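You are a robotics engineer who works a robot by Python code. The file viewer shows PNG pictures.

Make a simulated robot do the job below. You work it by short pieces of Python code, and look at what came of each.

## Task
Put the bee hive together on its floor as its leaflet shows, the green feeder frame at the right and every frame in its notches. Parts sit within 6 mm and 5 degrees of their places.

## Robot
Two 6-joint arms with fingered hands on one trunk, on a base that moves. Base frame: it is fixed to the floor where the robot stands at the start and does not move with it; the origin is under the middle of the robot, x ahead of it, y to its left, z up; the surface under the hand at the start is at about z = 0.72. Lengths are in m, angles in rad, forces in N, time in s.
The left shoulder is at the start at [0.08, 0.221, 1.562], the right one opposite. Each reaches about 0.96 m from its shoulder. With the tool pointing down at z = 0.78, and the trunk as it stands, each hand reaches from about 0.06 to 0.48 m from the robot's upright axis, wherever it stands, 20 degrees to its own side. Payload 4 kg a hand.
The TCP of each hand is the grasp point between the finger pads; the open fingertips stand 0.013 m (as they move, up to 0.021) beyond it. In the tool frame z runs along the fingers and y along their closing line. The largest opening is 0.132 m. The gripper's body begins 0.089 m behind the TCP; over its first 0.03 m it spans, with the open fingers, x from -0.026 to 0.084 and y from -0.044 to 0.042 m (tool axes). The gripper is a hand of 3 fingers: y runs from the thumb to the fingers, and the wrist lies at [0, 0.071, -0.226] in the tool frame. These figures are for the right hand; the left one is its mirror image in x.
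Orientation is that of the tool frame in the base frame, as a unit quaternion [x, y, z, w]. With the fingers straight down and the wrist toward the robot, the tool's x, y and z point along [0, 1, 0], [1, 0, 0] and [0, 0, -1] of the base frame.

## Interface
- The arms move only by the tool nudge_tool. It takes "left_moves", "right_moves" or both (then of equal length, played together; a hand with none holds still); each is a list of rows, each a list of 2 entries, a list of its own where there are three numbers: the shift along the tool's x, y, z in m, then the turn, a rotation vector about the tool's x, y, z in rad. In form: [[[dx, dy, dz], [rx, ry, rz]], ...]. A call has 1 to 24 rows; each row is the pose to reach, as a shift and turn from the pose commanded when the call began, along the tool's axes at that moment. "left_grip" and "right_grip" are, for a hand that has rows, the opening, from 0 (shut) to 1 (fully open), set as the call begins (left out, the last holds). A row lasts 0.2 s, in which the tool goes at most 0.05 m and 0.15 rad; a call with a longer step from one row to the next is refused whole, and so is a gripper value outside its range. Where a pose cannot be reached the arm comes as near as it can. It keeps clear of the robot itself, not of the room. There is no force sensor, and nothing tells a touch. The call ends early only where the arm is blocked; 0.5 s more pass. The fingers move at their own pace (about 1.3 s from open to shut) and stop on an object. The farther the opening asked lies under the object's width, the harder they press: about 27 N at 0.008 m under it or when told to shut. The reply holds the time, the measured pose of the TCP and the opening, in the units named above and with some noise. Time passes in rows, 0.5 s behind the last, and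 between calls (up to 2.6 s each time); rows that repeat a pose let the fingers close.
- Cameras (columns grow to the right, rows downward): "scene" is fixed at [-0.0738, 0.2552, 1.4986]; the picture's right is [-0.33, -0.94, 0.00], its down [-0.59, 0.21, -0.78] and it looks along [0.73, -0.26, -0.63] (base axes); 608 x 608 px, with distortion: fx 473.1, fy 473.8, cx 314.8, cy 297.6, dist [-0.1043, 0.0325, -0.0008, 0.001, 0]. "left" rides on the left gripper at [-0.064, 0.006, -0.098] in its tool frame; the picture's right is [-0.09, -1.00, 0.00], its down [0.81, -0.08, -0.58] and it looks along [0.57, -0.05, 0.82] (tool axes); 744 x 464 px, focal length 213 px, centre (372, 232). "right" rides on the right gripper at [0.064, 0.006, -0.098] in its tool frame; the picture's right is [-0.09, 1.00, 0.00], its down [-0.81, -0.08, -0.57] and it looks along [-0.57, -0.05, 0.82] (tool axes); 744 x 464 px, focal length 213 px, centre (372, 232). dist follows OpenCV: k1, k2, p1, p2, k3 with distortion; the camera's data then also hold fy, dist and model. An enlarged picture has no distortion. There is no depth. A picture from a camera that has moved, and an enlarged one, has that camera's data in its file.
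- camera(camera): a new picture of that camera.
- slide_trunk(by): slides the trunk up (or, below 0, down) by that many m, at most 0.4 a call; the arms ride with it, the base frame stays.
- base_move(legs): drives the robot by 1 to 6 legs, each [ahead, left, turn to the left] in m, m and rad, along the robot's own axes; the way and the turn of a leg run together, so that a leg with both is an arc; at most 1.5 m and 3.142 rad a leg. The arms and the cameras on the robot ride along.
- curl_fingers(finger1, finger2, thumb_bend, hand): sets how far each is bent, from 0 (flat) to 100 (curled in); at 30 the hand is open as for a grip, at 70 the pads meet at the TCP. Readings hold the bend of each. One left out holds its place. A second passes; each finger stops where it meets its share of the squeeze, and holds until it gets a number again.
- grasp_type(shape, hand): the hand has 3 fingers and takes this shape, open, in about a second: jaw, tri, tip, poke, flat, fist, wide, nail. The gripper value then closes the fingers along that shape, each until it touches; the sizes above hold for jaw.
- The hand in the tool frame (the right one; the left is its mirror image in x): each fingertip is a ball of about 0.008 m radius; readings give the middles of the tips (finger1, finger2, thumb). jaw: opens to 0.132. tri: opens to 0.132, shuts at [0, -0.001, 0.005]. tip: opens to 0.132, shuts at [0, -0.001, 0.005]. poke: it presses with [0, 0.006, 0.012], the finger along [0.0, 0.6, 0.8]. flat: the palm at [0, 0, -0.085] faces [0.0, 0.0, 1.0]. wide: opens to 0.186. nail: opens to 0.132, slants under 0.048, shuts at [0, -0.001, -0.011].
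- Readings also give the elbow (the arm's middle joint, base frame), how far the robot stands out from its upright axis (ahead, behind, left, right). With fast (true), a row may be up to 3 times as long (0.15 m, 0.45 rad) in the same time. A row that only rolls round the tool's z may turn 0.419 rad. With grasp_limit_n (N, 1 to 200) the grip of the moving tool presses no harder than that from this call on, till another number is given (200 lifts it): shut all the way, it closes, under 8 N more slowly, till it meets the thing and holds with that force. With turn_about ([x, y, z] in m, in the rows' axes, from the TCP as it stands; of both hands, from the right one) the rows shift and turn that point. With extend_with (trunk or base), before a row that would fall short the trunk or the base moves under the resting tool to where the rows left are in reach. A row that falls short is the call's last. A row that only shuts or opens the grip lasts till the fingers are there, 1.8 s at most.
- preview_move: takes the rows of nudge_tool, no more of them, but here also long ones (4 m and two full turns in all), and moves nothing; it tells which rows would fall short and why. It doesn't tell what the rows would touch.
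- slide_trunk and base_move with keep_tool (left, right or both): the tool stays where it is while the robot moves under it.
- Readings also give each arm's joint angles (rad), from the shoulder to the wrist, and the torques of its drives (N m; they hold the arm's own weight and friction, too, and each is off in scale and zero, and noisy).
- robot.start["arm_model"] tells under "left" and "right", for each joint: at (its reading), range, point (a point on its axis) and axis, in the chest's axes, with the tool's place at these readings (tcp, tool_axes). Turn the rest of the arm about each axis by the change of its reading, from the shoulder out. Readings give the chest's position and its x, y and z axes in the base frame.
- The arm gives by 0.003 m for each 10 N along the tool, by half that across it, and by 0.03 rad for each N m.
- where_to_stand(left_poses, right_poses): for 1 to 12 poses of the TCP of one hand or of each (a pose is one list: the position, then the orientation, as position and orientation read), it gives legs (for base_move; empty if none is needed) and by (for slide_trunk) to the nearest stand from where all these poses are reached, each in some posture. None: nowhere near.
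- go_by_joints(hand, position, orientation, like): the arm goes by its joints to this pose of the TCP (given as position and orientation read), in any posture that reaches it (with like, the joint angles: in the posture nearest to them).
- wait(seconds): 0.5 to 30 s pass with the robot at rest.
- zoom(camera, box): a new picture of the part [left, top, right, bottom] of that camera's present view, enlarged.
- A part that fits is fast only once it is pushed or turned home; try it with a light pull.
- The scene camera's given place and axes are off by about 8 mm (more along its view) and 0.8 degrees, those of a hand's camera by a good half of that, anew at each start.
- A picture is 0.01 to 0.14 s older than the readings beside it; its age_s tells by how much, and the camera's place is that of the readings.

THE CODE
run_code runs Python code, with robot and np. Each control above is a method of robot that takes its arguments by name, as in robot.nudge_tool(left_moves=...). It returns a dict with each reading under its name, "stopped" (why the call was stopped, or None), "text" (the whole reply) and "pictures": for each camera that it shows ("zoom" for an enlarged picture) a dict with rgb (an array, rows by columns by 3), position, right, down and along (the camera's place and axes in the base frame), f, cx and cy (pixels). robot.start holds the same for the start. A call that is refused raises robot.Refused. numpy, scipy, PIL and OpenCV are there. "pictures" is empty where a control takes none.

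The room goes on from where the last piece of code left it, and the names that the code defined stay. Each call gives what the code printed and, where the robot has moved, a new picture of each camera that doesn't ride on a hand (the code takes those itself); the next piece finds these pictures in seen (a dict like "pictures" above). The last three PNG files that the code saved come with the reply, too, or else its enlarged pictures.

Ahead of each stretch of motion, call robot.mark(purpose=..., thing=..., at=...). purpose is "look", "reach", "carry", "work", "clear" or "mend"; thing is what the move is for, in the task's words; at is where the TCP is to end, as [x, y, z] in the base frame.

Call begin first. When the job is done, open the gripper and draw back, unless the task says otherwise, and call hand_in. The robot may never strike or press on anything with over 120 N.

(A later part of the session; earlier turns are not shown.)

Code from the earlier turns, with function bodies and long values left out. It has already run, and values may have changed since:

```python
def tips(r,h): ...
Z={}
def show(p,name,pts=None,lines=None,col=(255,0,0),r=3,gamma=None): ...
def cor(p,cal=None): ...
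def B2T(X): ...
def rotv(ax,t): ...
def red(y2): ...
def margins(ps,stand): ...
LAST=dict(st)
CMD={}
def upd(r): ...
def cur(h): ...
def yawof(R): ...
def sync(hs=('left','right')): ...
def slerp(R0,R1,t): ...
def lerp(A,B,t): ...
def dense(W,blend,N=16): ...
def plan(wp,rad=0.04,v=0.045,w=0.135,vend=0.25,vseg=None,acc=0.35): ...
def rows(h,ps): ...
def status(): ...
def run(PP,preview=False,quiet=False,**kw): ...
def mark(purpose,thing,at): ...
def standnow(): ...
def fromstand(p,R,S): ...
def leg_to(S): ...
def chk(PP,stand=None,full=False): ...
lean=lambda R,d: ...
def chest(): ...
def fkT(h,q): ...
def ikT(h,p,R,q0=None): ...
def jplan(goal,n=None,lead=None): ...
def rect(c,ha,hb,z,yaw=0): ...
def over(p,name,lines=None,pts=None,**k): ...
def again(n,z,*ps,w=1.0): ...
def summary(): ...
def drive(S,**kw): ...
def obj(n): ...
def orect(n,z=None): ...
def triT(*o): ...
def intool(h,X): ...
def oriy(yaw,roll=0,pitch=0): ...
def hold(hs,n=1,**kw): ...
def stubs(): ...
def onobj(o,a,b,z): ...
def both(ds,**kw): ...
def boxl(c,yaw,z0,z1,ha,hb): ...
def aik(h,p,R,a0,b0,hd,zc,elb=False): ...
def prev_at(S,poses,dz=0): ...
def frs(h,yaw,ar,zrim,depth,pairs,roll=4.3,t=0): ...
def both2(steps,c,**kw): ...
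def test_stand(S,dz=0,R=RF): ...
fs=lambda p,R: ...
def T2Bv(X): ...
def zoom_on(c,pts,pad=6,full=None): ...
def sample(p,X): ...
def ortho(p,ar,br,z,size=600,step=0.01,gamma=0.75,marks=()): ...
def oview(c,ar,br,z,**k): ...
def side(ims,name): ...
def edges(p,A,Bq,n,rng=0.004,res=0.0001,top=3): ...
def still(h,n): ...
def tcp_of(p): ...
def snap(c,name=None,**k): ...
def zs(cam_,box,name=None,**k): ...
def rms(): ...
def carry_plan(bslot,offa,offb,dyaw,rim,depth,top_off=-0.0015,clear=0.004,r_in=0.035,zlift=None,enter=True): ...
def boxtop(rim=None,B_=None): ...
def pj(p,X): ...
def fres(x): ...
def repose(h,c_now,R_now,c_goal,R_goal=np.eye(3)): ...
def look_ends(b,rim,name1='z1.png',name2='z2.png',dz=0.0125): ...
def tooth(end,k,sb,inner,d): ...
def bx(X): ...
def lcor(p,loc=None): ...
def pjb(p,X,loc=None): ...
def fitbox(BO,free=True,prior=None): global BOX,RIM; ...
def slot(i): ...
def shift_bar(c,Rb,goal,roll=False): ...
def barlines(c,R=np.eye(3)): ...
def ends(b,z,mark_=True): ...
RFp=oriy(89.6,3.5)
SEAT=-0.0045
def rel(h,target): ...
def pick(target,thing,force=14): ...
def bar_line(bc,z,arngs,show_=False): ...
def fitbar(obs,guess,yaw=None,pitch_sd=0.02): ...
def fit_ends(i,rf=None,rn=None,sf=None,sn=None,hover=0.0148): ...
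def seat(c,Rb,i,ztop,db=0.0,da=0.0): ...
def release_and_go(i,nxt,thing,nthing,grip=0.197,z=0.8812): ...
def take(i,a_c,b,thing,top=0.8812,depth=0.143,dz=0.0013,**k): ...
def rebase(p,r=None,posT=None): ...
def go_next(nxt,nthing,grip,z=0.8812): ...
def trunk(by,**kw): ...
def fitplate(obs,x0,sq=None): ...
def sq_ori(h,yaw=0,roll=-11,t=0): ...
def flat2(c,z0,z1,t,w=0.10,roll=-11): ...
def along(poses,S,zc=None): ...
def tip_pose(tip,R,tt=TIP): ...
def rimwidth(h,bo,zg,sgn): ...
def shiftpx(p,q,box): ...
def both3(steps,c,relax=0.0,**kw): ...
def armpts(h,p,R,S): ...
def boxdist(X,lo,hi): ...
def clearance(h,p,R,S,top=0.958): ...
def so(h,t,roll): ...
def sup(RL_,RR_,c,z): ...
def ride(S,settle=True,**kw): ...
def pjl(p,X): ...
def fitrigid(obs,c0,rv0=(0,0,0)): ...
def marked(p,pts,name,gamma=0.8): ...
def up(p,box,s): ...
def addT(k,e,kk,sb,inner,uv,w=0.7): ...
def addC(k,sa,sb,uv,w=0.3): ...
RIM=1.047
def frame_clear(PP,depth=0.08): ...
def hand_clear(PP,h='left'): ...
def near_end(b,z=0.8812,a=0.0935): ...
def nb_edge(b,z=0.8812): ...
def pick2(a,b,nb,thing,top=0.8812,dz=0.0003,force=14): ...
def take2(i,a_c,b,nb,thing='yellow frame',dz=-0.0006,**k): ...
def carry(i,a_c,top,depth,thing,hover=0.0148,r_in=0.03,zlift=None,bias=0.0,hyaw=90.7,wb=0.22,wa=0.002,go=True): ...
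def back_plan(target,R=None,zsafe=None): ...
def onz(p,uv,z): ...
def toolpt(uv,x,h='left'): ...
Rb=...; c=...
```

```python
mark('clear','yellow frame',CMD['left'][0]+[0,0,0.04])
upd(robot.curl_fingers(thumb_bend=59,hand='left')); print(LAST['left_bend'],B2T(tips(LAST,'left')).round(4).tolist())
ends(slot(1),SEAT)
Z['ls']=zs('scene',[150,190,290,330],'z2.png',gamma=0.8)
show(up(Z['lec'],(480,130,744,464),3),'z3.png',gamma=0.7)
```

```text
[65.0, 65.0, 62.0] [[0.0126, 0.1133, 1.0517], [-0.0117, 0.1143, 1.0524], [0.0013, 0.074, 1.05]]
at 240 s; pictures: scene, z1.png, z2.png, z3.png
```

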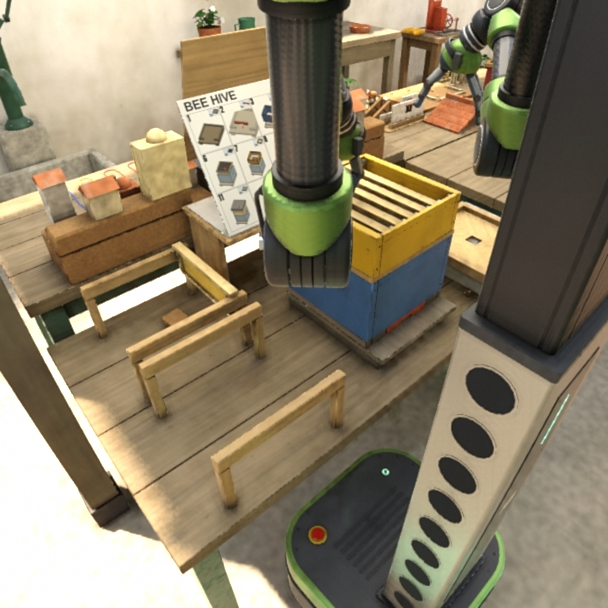

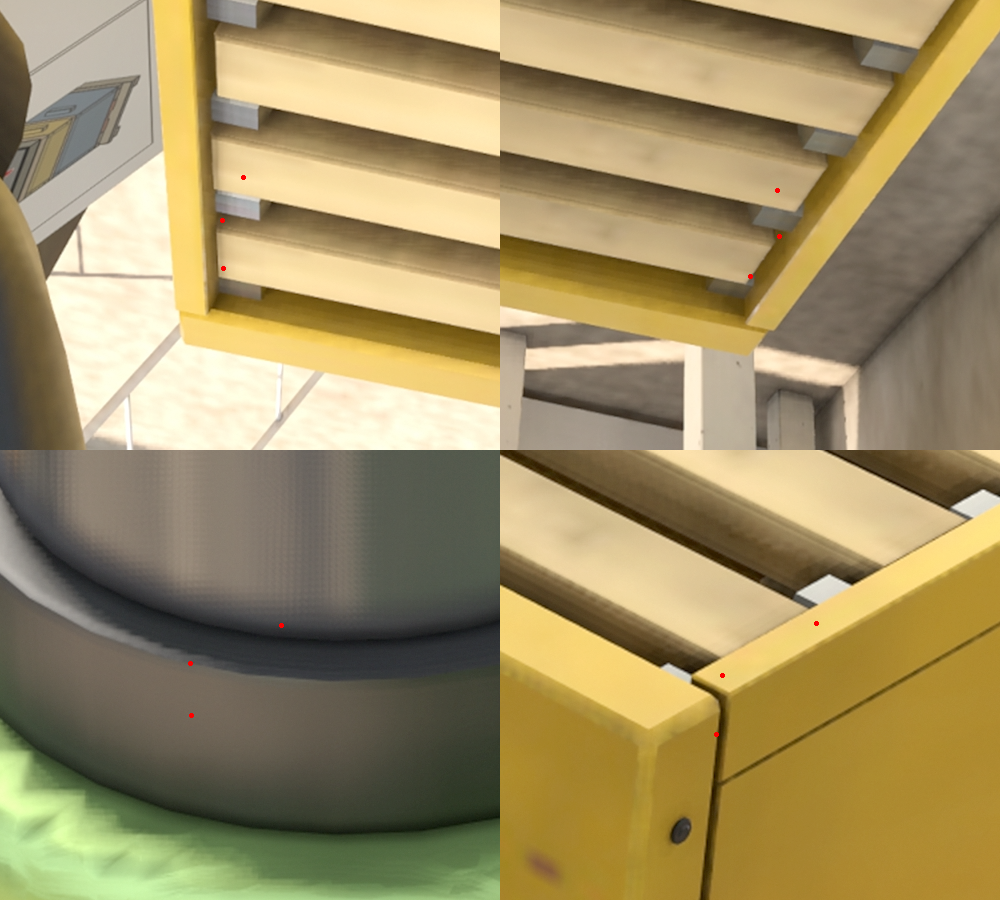

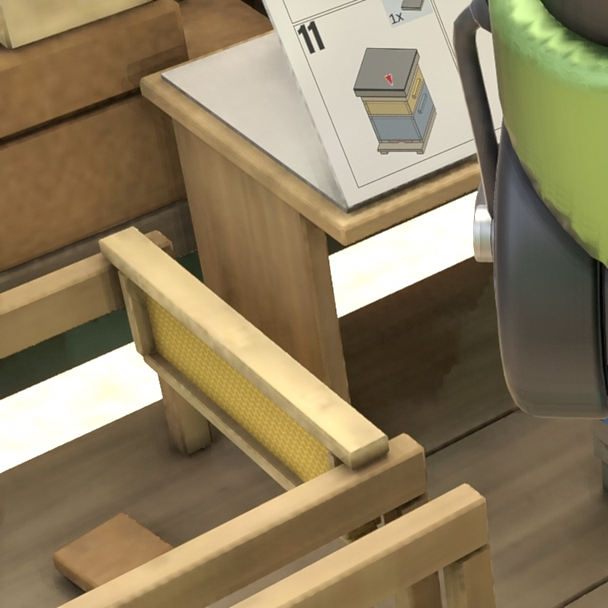

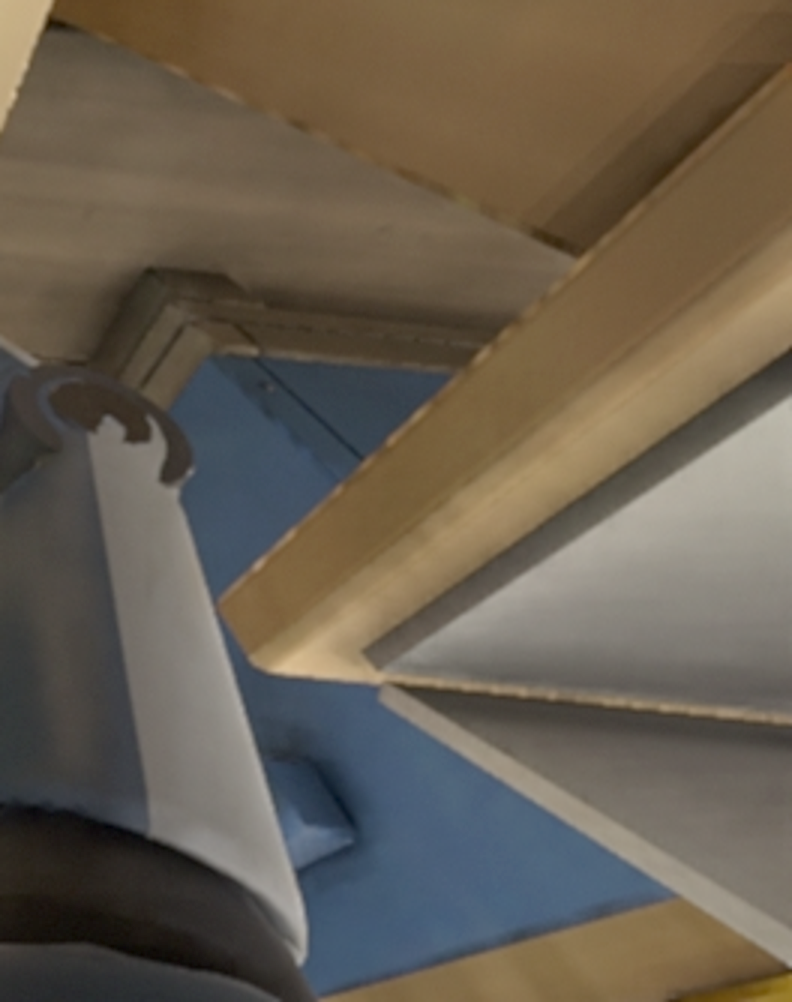

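```python
def tri2(obs):
    A=np.zeros((3,3));B=np.zeros(3);rs=[]
    for k,uv in obs:
        p=Z[k] if isinstance(k,str) else k; q=lcor(p) if p['cam']!='left' else cor(p)
        d=np.array(q['along'])+np.array(q['right'])*(uv[0]-q['cx'])/q['f']+np.array(q['down'])*(uv[1]-q['cy'])/q['f']; d/=np.linalg.norm(d)
        M=np.eye(3)-np.outer(d,d); A+=M; B+=M@q['position']; rs.append((M,np.array(q['position'])))
    X=np.linalg.solve(A,B); return B2T(X).round(4),[round(float(np.linalg.norm(M@(X-o))),4) for M,o in rs]
print('top',tri2([('ls',(344,231)),('lec',(564,351))]),'bottom',tri2([('ls',(343,246)),('lec',(553.3,332.7))]),'leaflet',tri2([('ls',(349,208)),('lec',(606.7,361.7))]))
def onzl(k,uv,z):
    p=Z[k] if isinstance(k,str) else k; q=lcor(p) if p['cam']!='left' else cor(p)
    d=np.array(q['along'])+np.array(q['right'])*(uv[0]-q['cx'])/q['f']+np.array(q['down'])*(uv[1]-q['cy'])/q['f']
    o=np.array(q['position']); return B2T(o+d*(z-o[2])/d[2]).round(4)
print('far top corner',onzl('ls',(141,79),0.937))
print('frame6 corners',[onzl('ls',uv,0.8812) for uv in((100,240),(133,227),(352,454),(387,436))])
print('cover',tri2([('ls',(54,554)),('lec',(327,63))]),tri2([('ls',(54,554)),('lec',(332,120))]))
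```

```text
top (array([0.1809, 0.2517, 0.9365]), [0.0012, 0.0012]) bottom (array([0.1821, 0.2525, 0.9277]), [0.0006, 0.0006]) leaflet (array([0.1882, 0.2425, 0.9433]), [0.0008, 0.0008])
far top corner [0.3906 0.2483 0.937 ]
frame6 corners [array([0.3404, 0.3142, 0.8812]), array([0.3398, 0.2939, 0.8812]), array([0.0898, 0.3158, 0.8812]), array([0.0898, 0.2951, 0.8812])]
cover (array([0.2863, 0.4069, 0.7369]), [0.0022, 0.0022]) (array([0.2473, 0.4078, 0.7653]), [0.0094, 0.0094])
at 240 s; pictures: none, as the robot has not moved
```

```python
LEC={'ledge':((0.18,-0.183,0.72),(0.4,0.254,0.94)),'leaf1':((0.188,-0.176,0.94),(0.4,0.246,1.03)),'leaf2':((0.232,-0.176,1.03),(0.4,0.246,1.11)),'leaf3':((0.272,-0.176,1.11),(0.4,0.246,1.21))}
def hand_clear(PP,h='left',g=0.197):
    m={k:9 for k in LEC}; sg=-1 if h=='left' else 1; ko=0.0645+min(g-0.197,0.5)*0.02; ty=0.016+0.067*g
    loc=np.array([[sg*x,y,z] for x in(-0.026,0.03,0.084) for y in(-0.044,0.042) for z in(-0.089,-0.12)]+[[x,y,z] for x in(-0.012,0.012) for y,z in((-ko,-0.045),(ko,-0.045),(-ty,0.005),(ty,0.005))])
    for p,R in PP[h]:
        pts=p+loc@R.T
        for k,v in LEC.items(): m[k]=min(m[k],boxdist(pts,*v).min())
    return {k:round(float(v),3) for k,v in m.items()}
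p,R0_=CMD['left']; tg=np.array([0.2165,0.3425,0.8812+0.021])
up1=(p+[0,0.004,0.028],R0_)
P1=plan({'left':[up1]},v=0.03)
sv=CMD['left']; CMD['left']=up1
P2=plan({'left':[(np.array([0.03,0.2,RIM+0.05]),slerp(R0_,RFp,0.3)),(np.array([0.11,0.35,1.04]),slerp(R0_,RFp,0.7)),(tg+[0,0.012,0.045],RFp),(tg,RFp)]},rad=[0.05,0.05,0.025],v=0.046,vseg=[0.046,0.046,0.046,0.025],acc=0.3)
CMD['left']=sv
print(hand_clear(P2,g=0.72),len(P1['left']),len(P2['left'])); chk(P2)
if min(hand_clear(P2,g=0.72).values())>0.008:
    run(P1,quiet=True); mark('reach','yellow frame',(0.2165,0.341,0.881)); run(P2,left_grip=0.72)
    o,yaw=bar_line(0.3079,0.8812,[(0.10,0.125),(0.255,0.285)],show_=True); ae=near_end(0.309)
    print(B2T(tips(LAST,'left')).round(4).tolist()); pl=snap('left','l.png'); zs('scene',[130,190,270,330],'z2.png',gamma=0.8)
```

```text
{'ledge': 0.012, 'leaf1': 0.019, 'leaf2': 0.046, 'leaf3': 0.058} 3 13
left min margin 0.20 at row 7 of 13; max pitch 1.77; min elbow z 1.20
13 rows
left [0.2189 0.3418 0.901 ] yaw 89.9 w 0.0953 err [ 0.0024 -0.0007 -0.0012] [0.    0.    0.005] q [-0.056  0.344  1.04   0.649 -1.396  1.491]
right [ 0.0196 -0.2725  1.1505] yaw -159.9 w 0.1316 err [-0.0004  0.0025  0.0005] [0.005 0.001 0.001] q [ 0.955  0.019  2.189  0.766 -1.826  2.192]
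base [-0.3529  0.2032] 0.46 chest z 1.5725 t 243.8
bar line [[0.1125, 0.3084, 0.021, 0.4158], [0.27, 0.3077, 0.0213, 0.5021]] yaw -0.27
near end [(np.float64(-1.5), 0.85), (np.float64(-6.0), 0.02), (np.float64(-7.2), 0.01)]
[[0.2304, 0.397, 0.8982], [0.207, 0.3972, 0.8989], [0.2192, 0.2857, 0.8938]]
at 244 s; pictures: scene, z3.png, l.png, z2.png
```

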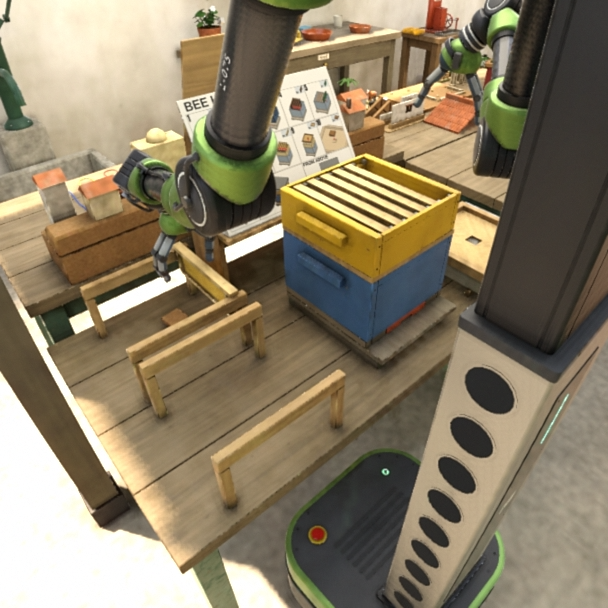

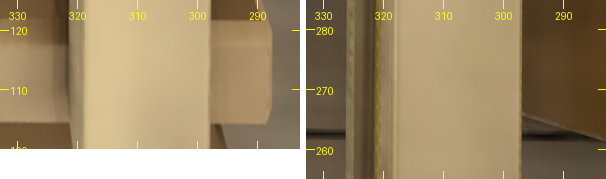

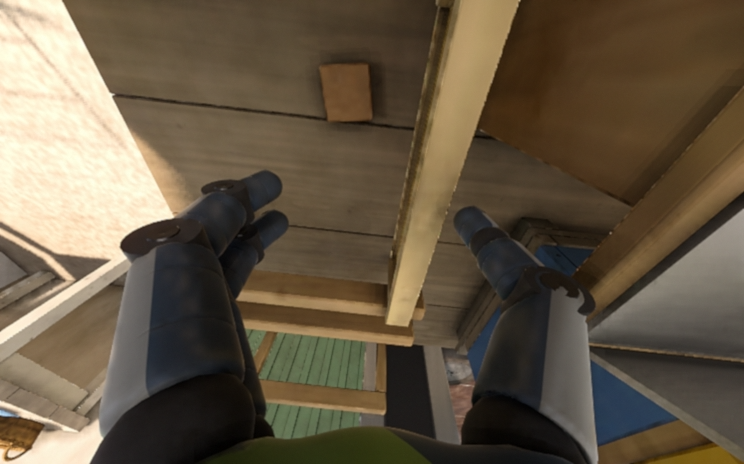

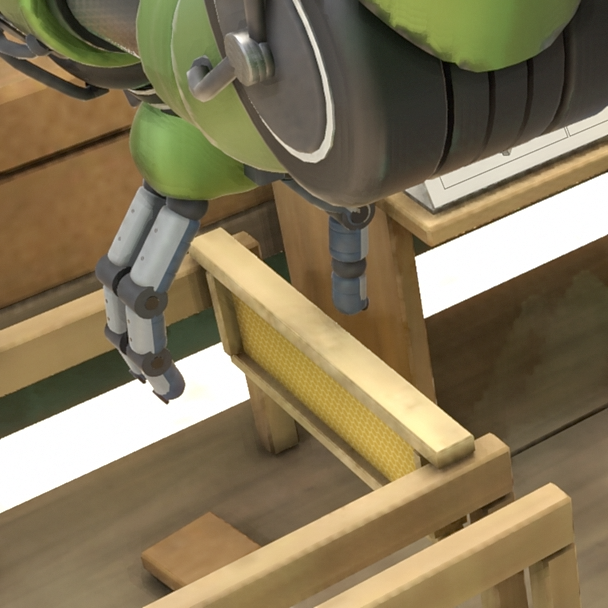

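```python
print('knuckle outer',toolpt((595,305),-0.009))
Z['cv1']=zs('left',[285,52,409,129],'z1.png',gamma=0.7); Z['cvs']=zs('scene',[140,280,220,360])
R=CMD['left'][1]; t=rel('left',(0.2173,0.3418,0.8812))
mark('reach','yellow frame',(0.2173,0.3418,0.8812))
run(plan({'left':[(t,R)]},v=0.009),quiet=True); print(cur('left')[0],B2T(tips(LAST,'left')).round(4).tolist())
hold(['left'],left_grip=0.197,quiet=True); print(cur('left')[0],B2T(tips(LAST,'left')).round(4).tolist())
o,yaw=bar_line(0.341,0.8812,[(0.10,0.14),(0.25,0.285)],show_=True); ae=near_end(o[0][1]); pl=snap('left','l.png')
```

```text
knuckle outer [-0.009  -0.0761 -0.0525]
[0.2168 0.3427 0.8815] [[0.2284, 0.3979, 0.8787], [0.205, 0.3981, 0.8793], [0.2169, 0.2866, 0.8743]]
[0.2168 0.3431 0.8817] [[0.2288, 0.3637, 0.8789], [0.2051, 0.3635, 0.878], [0.2166, 0.325, 0.8771]]
bar line [[0.12, 0.3439, 0.0219, 0.6211], [0.2675, 0.3465, 0.0219, 0.4518]] yaw 1.01
near end [(np.float64(-3.2), 0.86), (np.float64(-7.1), 0.03), (np.float64(-4.5), 0.01)]
at 247 s; pictures: scene, z1.png, z3.png, l.png
```

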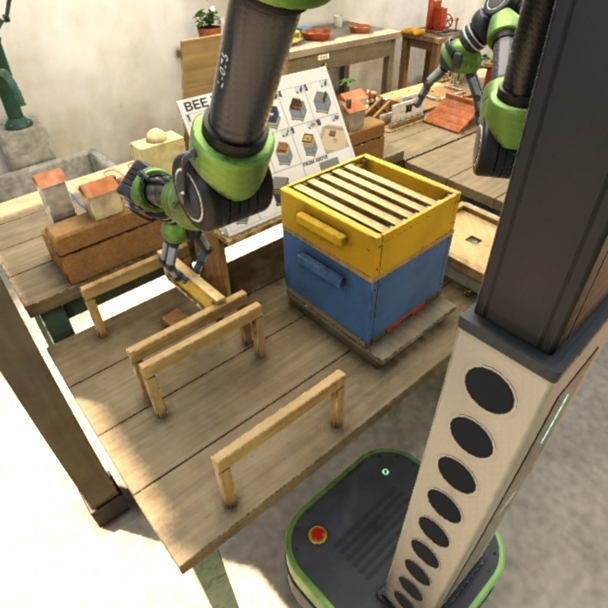

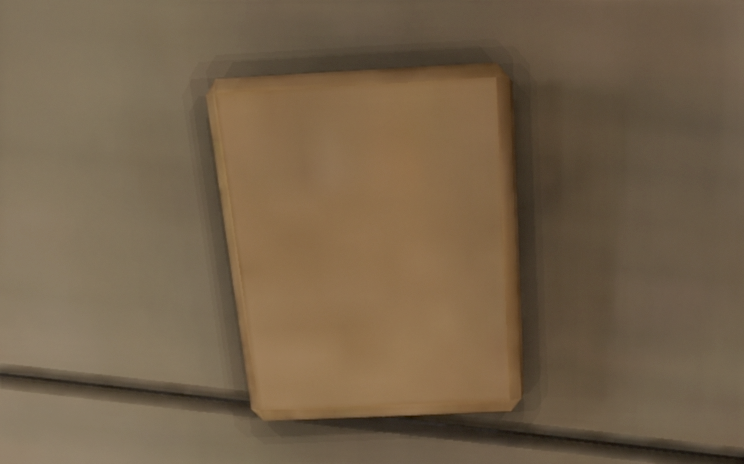

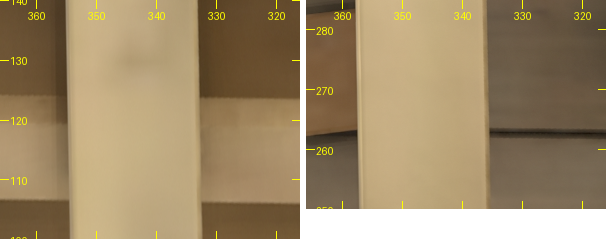

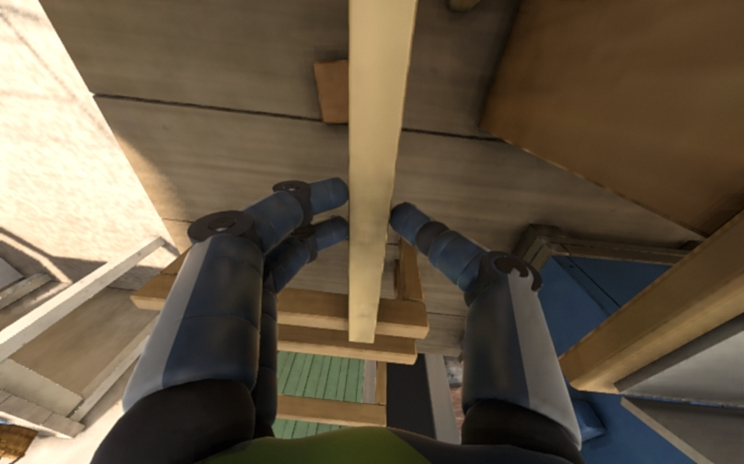

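```python
p,R=CMD['left']
run({'left':[(p+[0,0,-0.0012],R)]*3},left_grip=0,grasp_limit_n=14,quiet=True)
print(cur('left')[0],B2T(tips(LAST,'left')).round(4).tolist(),LAST['left_width'])
zs('left',[290,140,490,265],'z2.png',gamma=0.8)
o,yaw=bar_line(0.344,0.8812,[(0.10,0.14),(0.25,0.285)]); ae=near_end(o[0][1])
ERRBOX=np.array([0.002,-0.0003,-0.0003])
PP=carry(6,ae+0.1253,0.8812,0.08,'yellow frame',wb=0.27,wa=0.012,hover=0.017,bias=0.0015,go=False)
```

```text
[0.2155 0.3423 0.8793] [[0.2272, 0.3601, 0.876], [0.2039, 0.36, 0.876], [0.215, 0.3265, 0.8756]] 0.0233
bar line [[0.12, 0.3425, 0.0215, 0.5768], [0.2675, 0.3463, 0.0212, 0.537]] yaw 1.46
near end [(np.float64(-2.3), 0.88), (np.float64(-5.9), 0.03), (np.float64(-6.7), 0.03)]
{'ledge': 0.056, 'leaf1': 0.033, 'leaf2': 0.045, 'leaf3': 0.075, 'super': 0.019} {'ledge': 0.021, 'leaf1': 0.025, 'leaf2': 0.03, 'leaf3': 0.035}
left min margin 0.10 at row 9 of 21; max pitch 1.87; min elbow z 1.20
not moved
at 248 s; pictures: scene, z2.png
```

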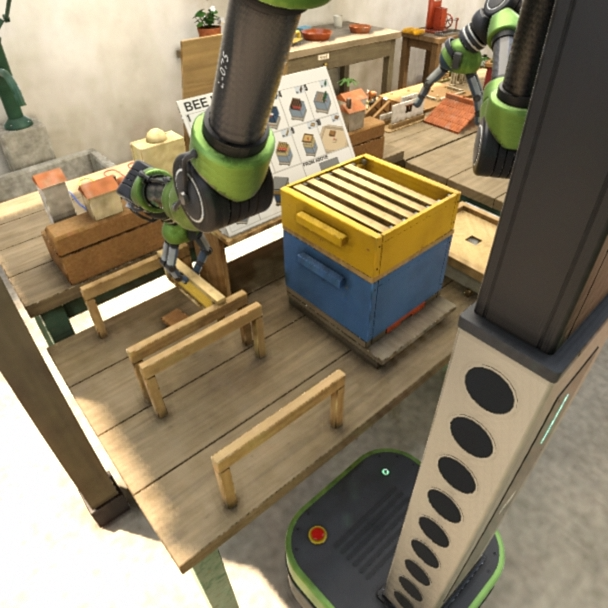

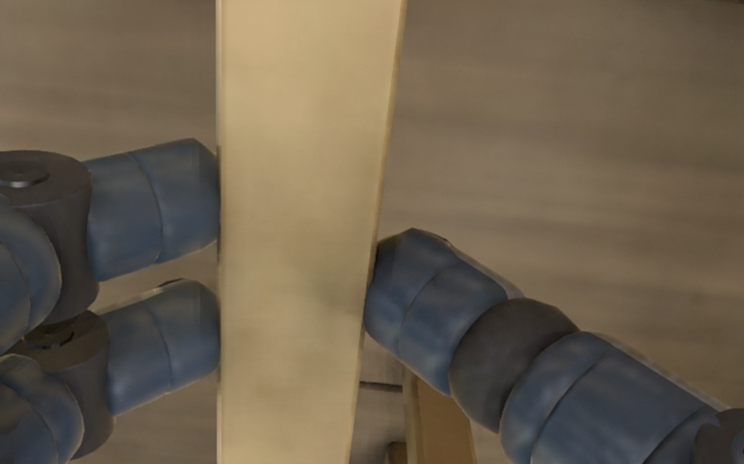

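```python
r=robot.camera(camera='left'); print(r['text'][:900]); print([k for k in r if 'left' in k])
```

```text
taken
[]
at 248 s; pictures: none, as the robot has not moved
```

```python
upd(robot.wait(seconds=0.5)); print(cur('left')[0],B2T(tips(LAST,'left')).round(4).tolist(),LAST['left_width'],LAST['left_bend'])
zs('left',[290,140,490,265],'z2.png',gamma=0.8)
o,yaw=bar_line(0.344,0.8812,[(0.10,0.14),(0.25,0.285)]); ae=near_end(o[0][1]); print(yawof(cur('left')[1]))
```

```text
[0.2154 0.3424 0.8793] [[0.2271, 0.3602, 0.876], [0.2038, 0.36, 0.876], [0.2149, 0.3266, 0.8756]] 0.0233 [64.0, 65.0, 64.0]
bar line [[0.12, 0.3424, 0.0212, 0.4971], [0.2675, 0.3463, 0.0212, 0.5254]] yaw 1.51
near end [(np.float64(-2.3), 0.9), (np.float64(-6.0), 0.03), (np.float64(-6.6), 0.03)]
89.85924141292814
at 249 s; pictures: scene, z2.png
```

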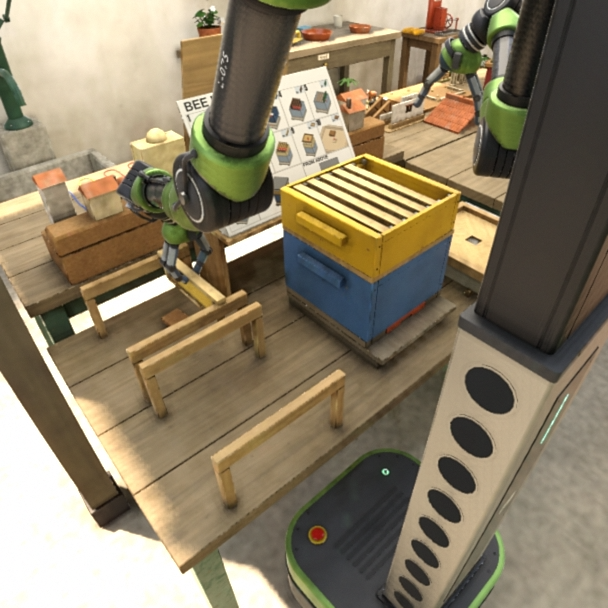

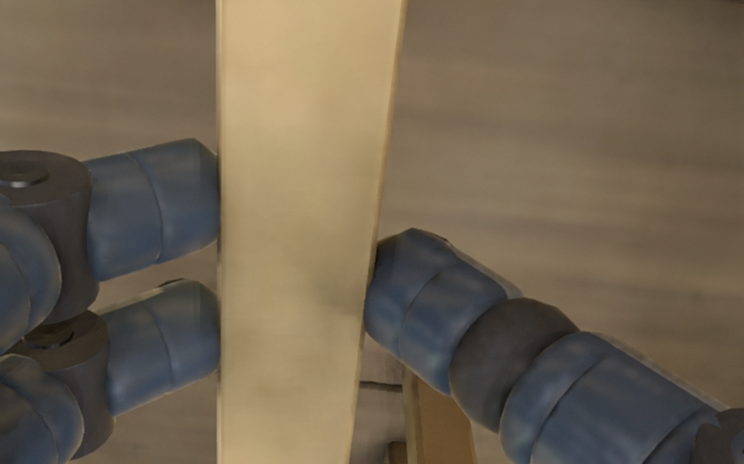

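```python
PP=carry(6,ae+0.1253+0.0005,0.8812,0.08,'yellow frame',wb=0.27,wa=0.012,hover=0.017,bias=0.0015,hyaw=88.8); print(LAST['left_width'])
```

```text
{'ledge': 0.056, 'leaf1': 0.033, 'leaf2': 0.045, 'leaf3': 0.075, 'super': 0.019} {'ledge': 0.021, 'leaf1': 0.025, 'leaf2': 0.029, 'leaf3': 0.035}
left min margin 0.08 at row 9 of 21; max pitch 1.89; min elbow z 1.20
21 rows
left [-0.     -0.093   1.0599] yaw 89.9 w 0.0233 err [ 0.0019 -0.003  -0.0021] [0.001 0.002 0.009] q [-1.042  0.426  1.384  0.33  -1.262  2.585]
right [ 0.0204 -0.2741  1.1511] yaw -159.9 w 0.1316 err [0.0004 0.0009 0.0011] [0.005 0.001 0.001] q [ 0.951  0.019  2.19   0.764 -1.824  2.194]
base [-0.3529  0.2032] 0.46 chest z 1.5718 t 253.3
0.0233
at 253 s; pictures: scene, z1.png
```

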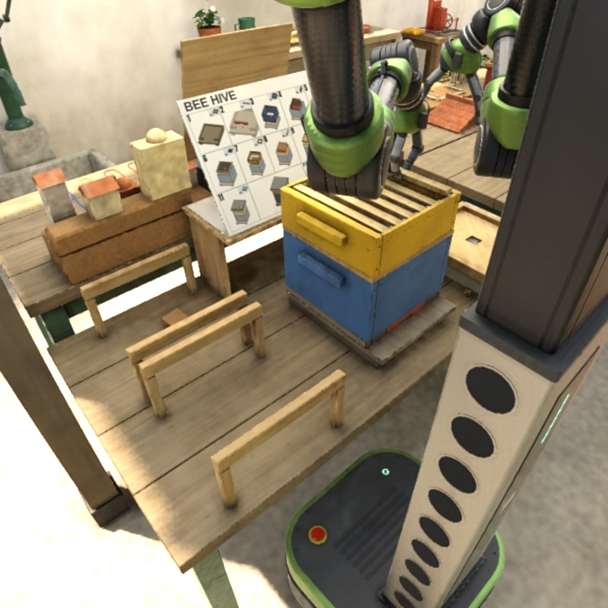

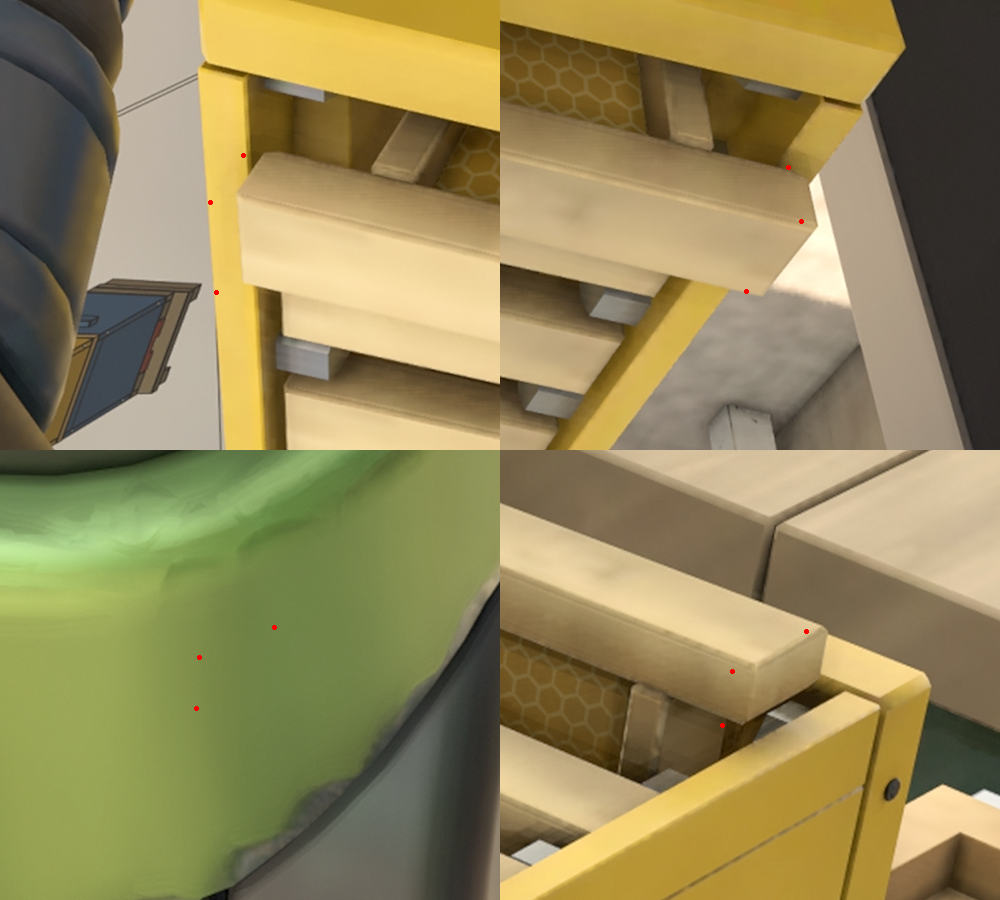

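```python
c,Rb=fit_ends(6,rf=((265,151),(237,194),(244,282)),rn=((808,176),(818,226),(764,297)),sn=((745,724),(753,668),(830,628)),hover=0.017); print(slot(6)); print(B2T(tips(LAST,'left')).round(4).tolist(), RIM)
```

```text
bar line [[-0.09, -0.0923, 0.0217, 0.6161], [0.0475, -0.0899, 0.0214, 1.2591]] yaw 1.02
bar centre (mm) [ -2.8 -93.6  16.4] rpy deg [-0.54  0.86  0.25] rms px 2.1
 far end [122.4 -93.1  14.5]  near end [-128.1  -94.2   18.2]
-0.09437780711237323
[[0.0117, -0.0751, 1.0566], [-0.0116, -0.0753, 1.0566], [-0.0005, -0.1088, 1.0562]] 1.046606311607432
at 253 s; pictures: z3.png
```

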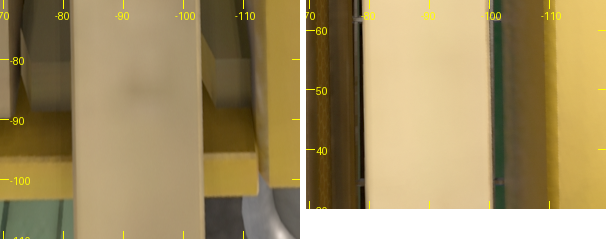

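```python
seat(c,Rb,6,0.0103,db=0.0013,da=0.0); print(B2T(tips(LAST,'left')).round(4).tolist())
```

```text
3 rows
left [ 0.0038 -0.0905  1.055 ] yaw 89.4 w 0.023 err [ 0.0028 -0.0011 -0.001 ] [-0.002 -0.003  0.005] q [-1.04   0.419  1.377  0.325 -1.243  2.566]
right [ 0.0202 -0.2735  1.1515] yaw -159.9 w 0.1316 err [0.0002 0.0015 0.0015] [0.005 0.001 0.001] q [ 0.951  0.019  2.19   0.764 -1.824  2.194]
base [-0.3529  0.2032] 0.46 chest z 1.5716 t 254.3
[[0.0157, -0.0728, 1.0519], [-0.0078, -0.073, 1.0507], [0.0033, -0.1063, 1.0513]]
at 254 s; pictures: scene, z1.png
```

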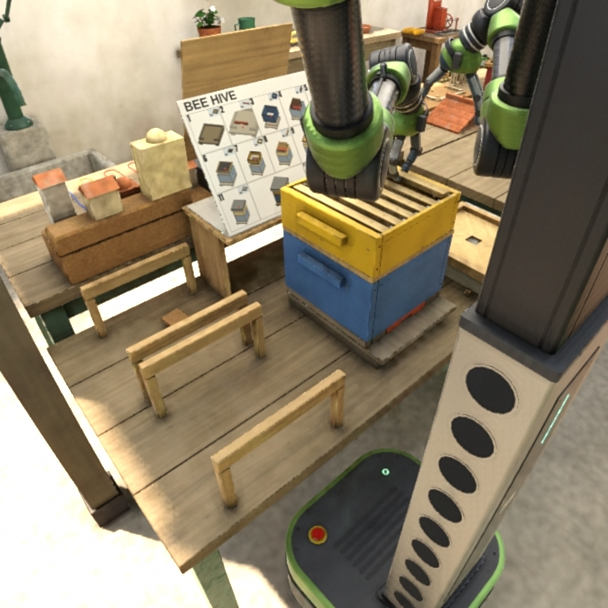

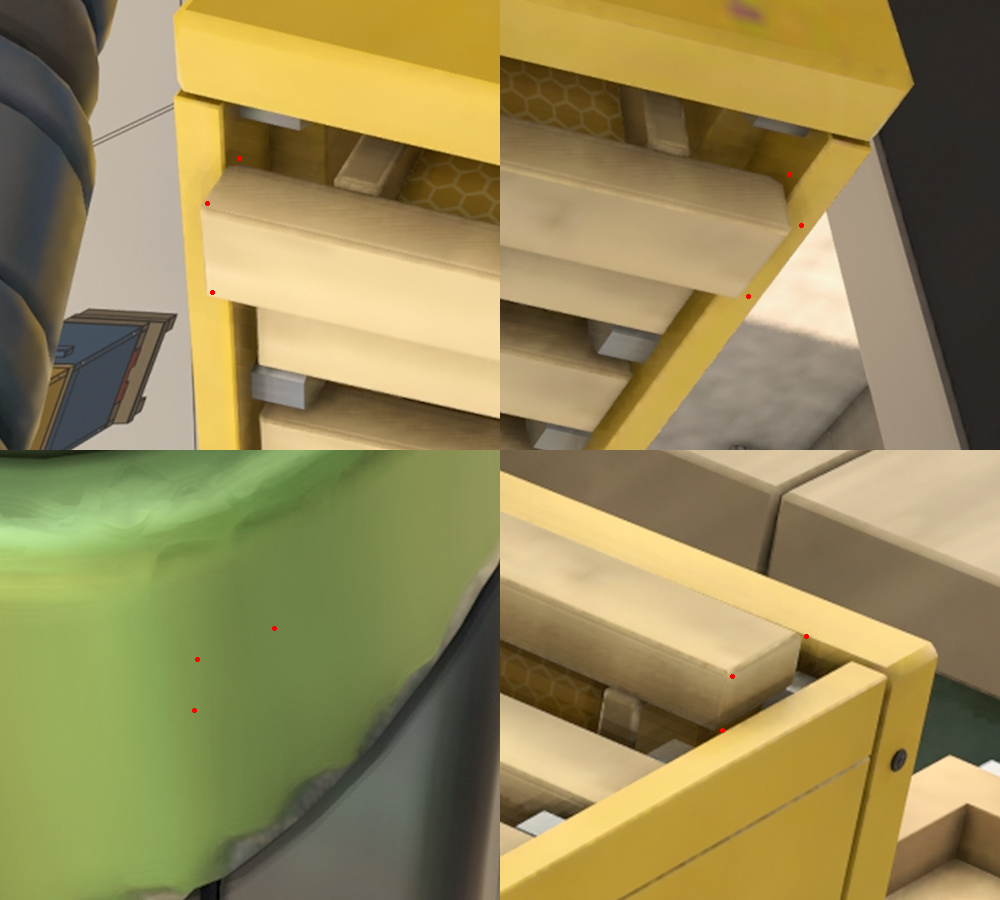

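```python
c,Rb=fit_ends(6,rf=((230,165),(201,207),(207,295)),rn=((781,179),(791,230),(738,299)),sn=((717,731),(727,673),(802,632)),hover=0.011)
zs('right',[250,255,300,286],'z2.png',gamma=0.8)
```

```text
bar line [[-0.09, -0.0891, 0.0216, 0.9018], [0.0475, -0.0876, 0.0215, 1.3815]] yaw 0.65
bar centre (mm) [  1.  -92.3  10.8] rpy deg [-0.65 -0.04 -0.09] rms px 1.9
 far end [126.3 -92.5  10.9]  near end [-124.3  -92.1   10.7]
at 254 s; pictures: z3.png, z2.png
```

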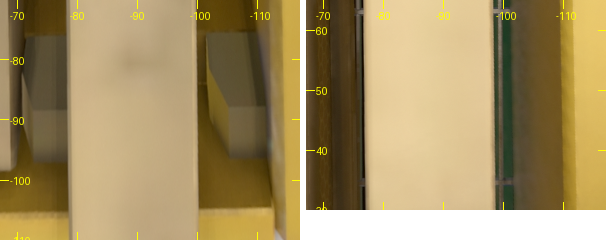

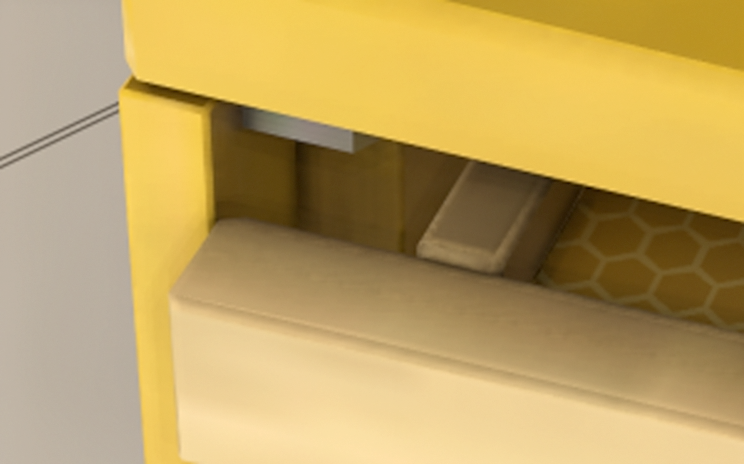

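```python
p,R=CMD['left']; run({'left':[(p+[-0.0015,-0.0006,-0.0005],R)]}); ends(slot(6)+0.0013,0.0103); zs('right',[250,255,300,286],'z2.png',gamma=0.8)
```

```text
1 rows
left [ 0.0032 -0.0906  1.0548] yaw 89.4 w 0.0218 err [ 0.0037 -0.0006 -0.0007] [-0.002 -0.003  0.005] q [-1.042  0.419  1.379  0.321 -1.241  2.567]
right [ 0.0198 -0.2736  1.1508] yaw -159.9 w 0.1316 err [-0.0002  0.0014  0.0008] [0.005 0.001 0.001] q [ 0.951  0.019  2.189  0.764 -1.824  2.194]
base [-0.3529  0.2032] 0.46 chest z 1.5716 t 254.8
at 255 s; pictures: scene, z1.png, z2.png
```

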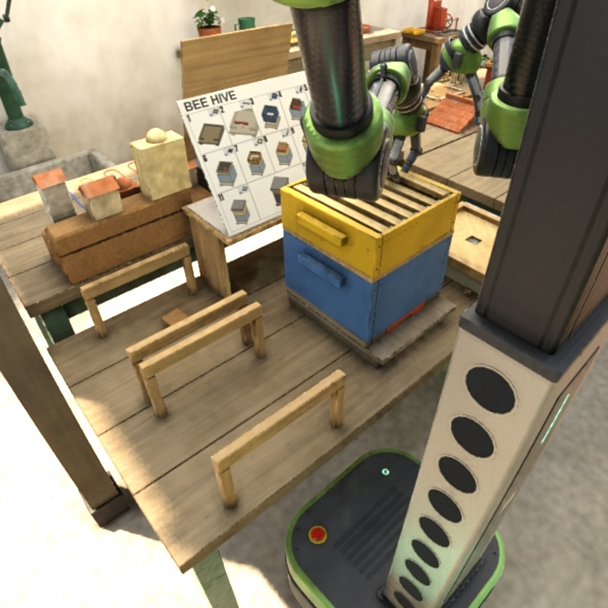

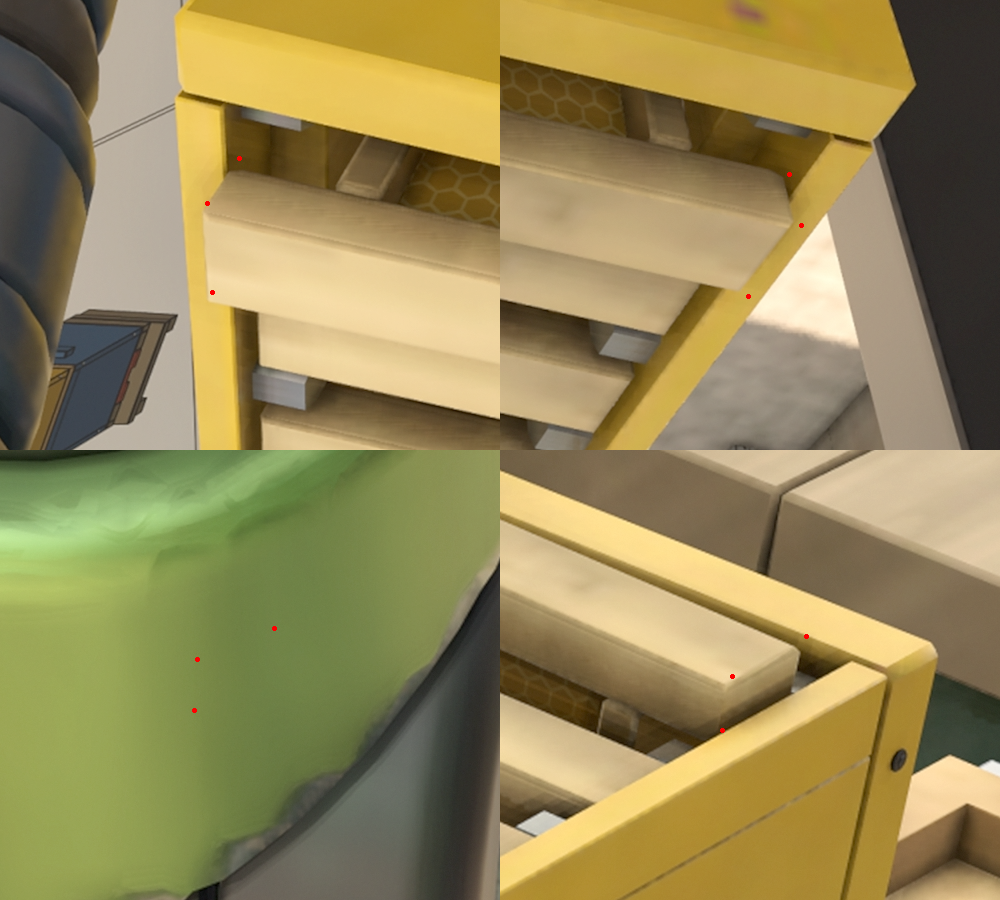

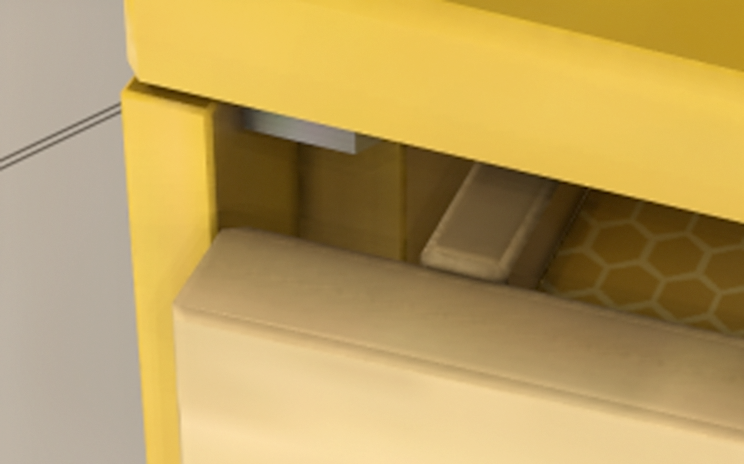

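```python
c,Rb=fit_ends(6,rf=((231,171),(203,214),(208,301)),rn=((783,174),(792,223),(740,291)),sn=((715,746),(724,685),(800,648)),hover=0.0105); print(B2T(tips(LAST,'left')).round(4).tolist())
```

```text
bar line [[-0.09, -0.0887, 0.0213, 0.9038], [0.0475, -0.0877, 0.0217, 1.4128]] yaw 0.42
bar centre (mm) [  0.  -91.9  10.4] rpy deg [-0.73 -0.83 -0.34] rms px 1.9
 far end [125.3 -92.7  12.2]  near end [-125.3  -91.2    8.5]
[[0.0152, -0.0729, 1.0517], [-0.0078, -0.0727, 1.0505], [0.0032, -0.1062, 1.0513]]
at 255 s; pictures: z3.png
```

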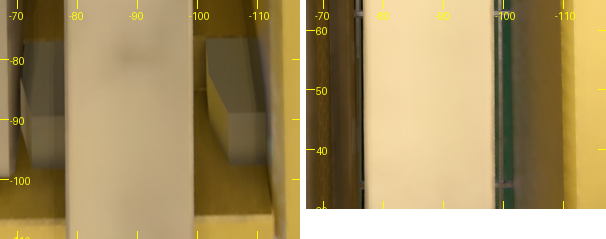

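```python
p,R=CMD['left']; run({'left':[(p+[0.0003,-0.0022,0.0],rotv([0,0,1],np.radians(0.35))@R)]}); ends(slot(6)+0.0005,0.0103); o,yaw=bar_line(-0.0905,RIM+0.0095,[(-0.11,-0.07),(0.03,0.065)],show_=True)
```

```text
1 rows
left [ 0.0022 -0.0919  1.0555] yaw 89.4 w 0.0216 err [0.0024 0.0002 0.    ] [-0.002 -0.003 -0.001] q [-1.044  0.422  1.372  0.321 -1.239  2.569]
right [ 0.0195 -0.2732  1.1511] yaw -159.9 w 0.1316 err [-0.0005  0.0018  0.0011] [0.005 0.001 0.001] q [ 0.951  0.019  2.189  0.764 -1.824  2.192]
base [-0.3529  0.2032] 0.46 chest z 1.5732 t 255.3
bar line [[-0.09, -0.0894, 0.0213, 0.9065], [0.0475, -0.0885, 0.0218, 1.2693]] yaw 0.40
at 255 s; pictures: scene, z1.png, z3.png
```

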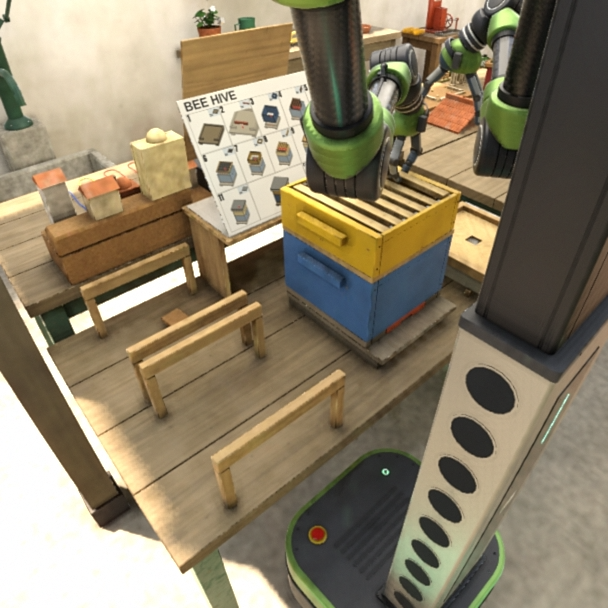

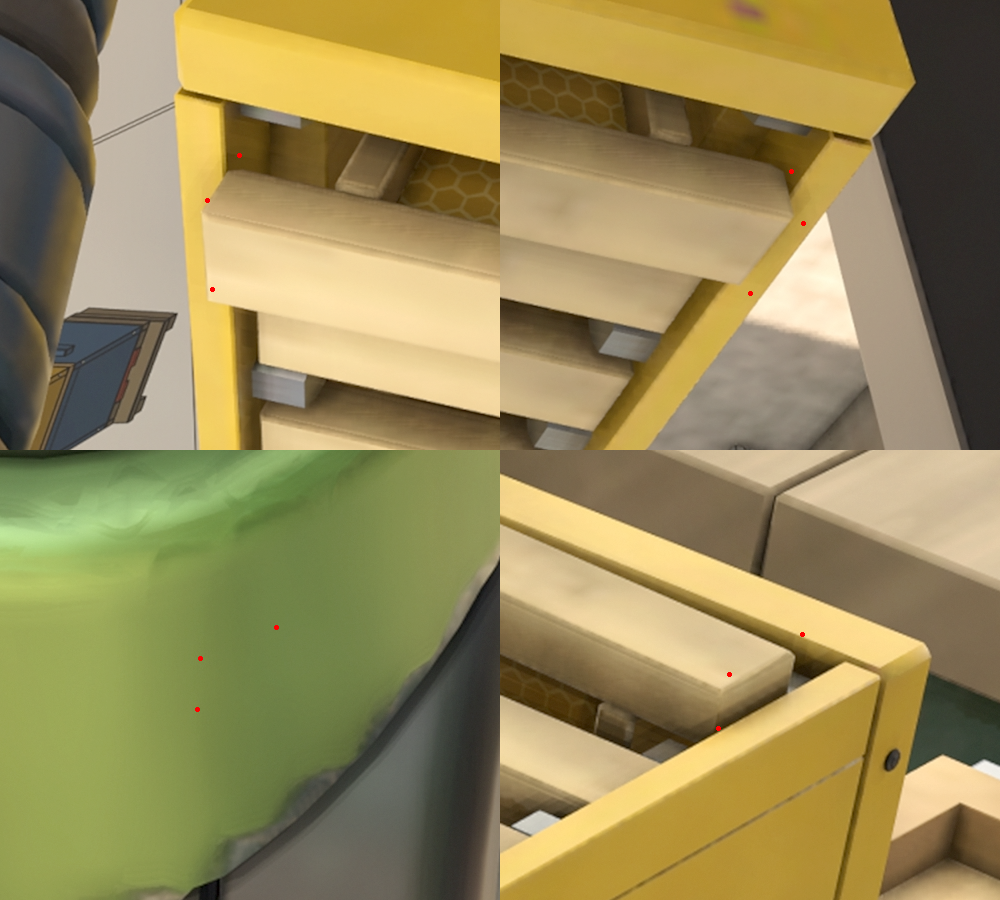

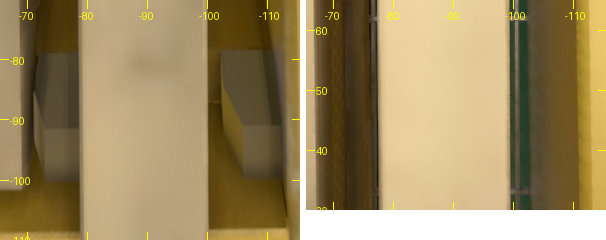

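```python
p,R=CMD['left']; run({'left':[(p+[0.0,0.0,0.0022],R)]}); ends(slot(6)+0.0005,0.012); o,yaw=bar_line(-0.0915,RIM+0.0115,[(-0.11,-0.07),(0.03,0.065)],show_=True)
```

```text
1 rows
left [ 0.0013 -0.0922  1.0552] yaw 89.4 w 0.0216 err [ 0.0015 -0.     -0.0025] [-0.    -0.005 -0.001] q [-1.045  0.422  1.375  0.319 -1.243  2.571]
right [ 0.0197 -0.2739  1.1509] yaw -159.9 w 0.1316 err [-0.0003  0.0011  0.0009] [0.005 0.001 0.001] q [ 0.951  0.021  2.189  0.764 -1.824  2.192]
base [-0.3529  0.2032] 0.46 chest z 1.5731 t 256.0
bar line [[-0.09, -0.0898, 0.0208, 0.6374], [0.0475, -0.0888, 0.0214, 1.372]] yaw 0.42
at 256 s; pictures: scene, z1.png, z3.png
```

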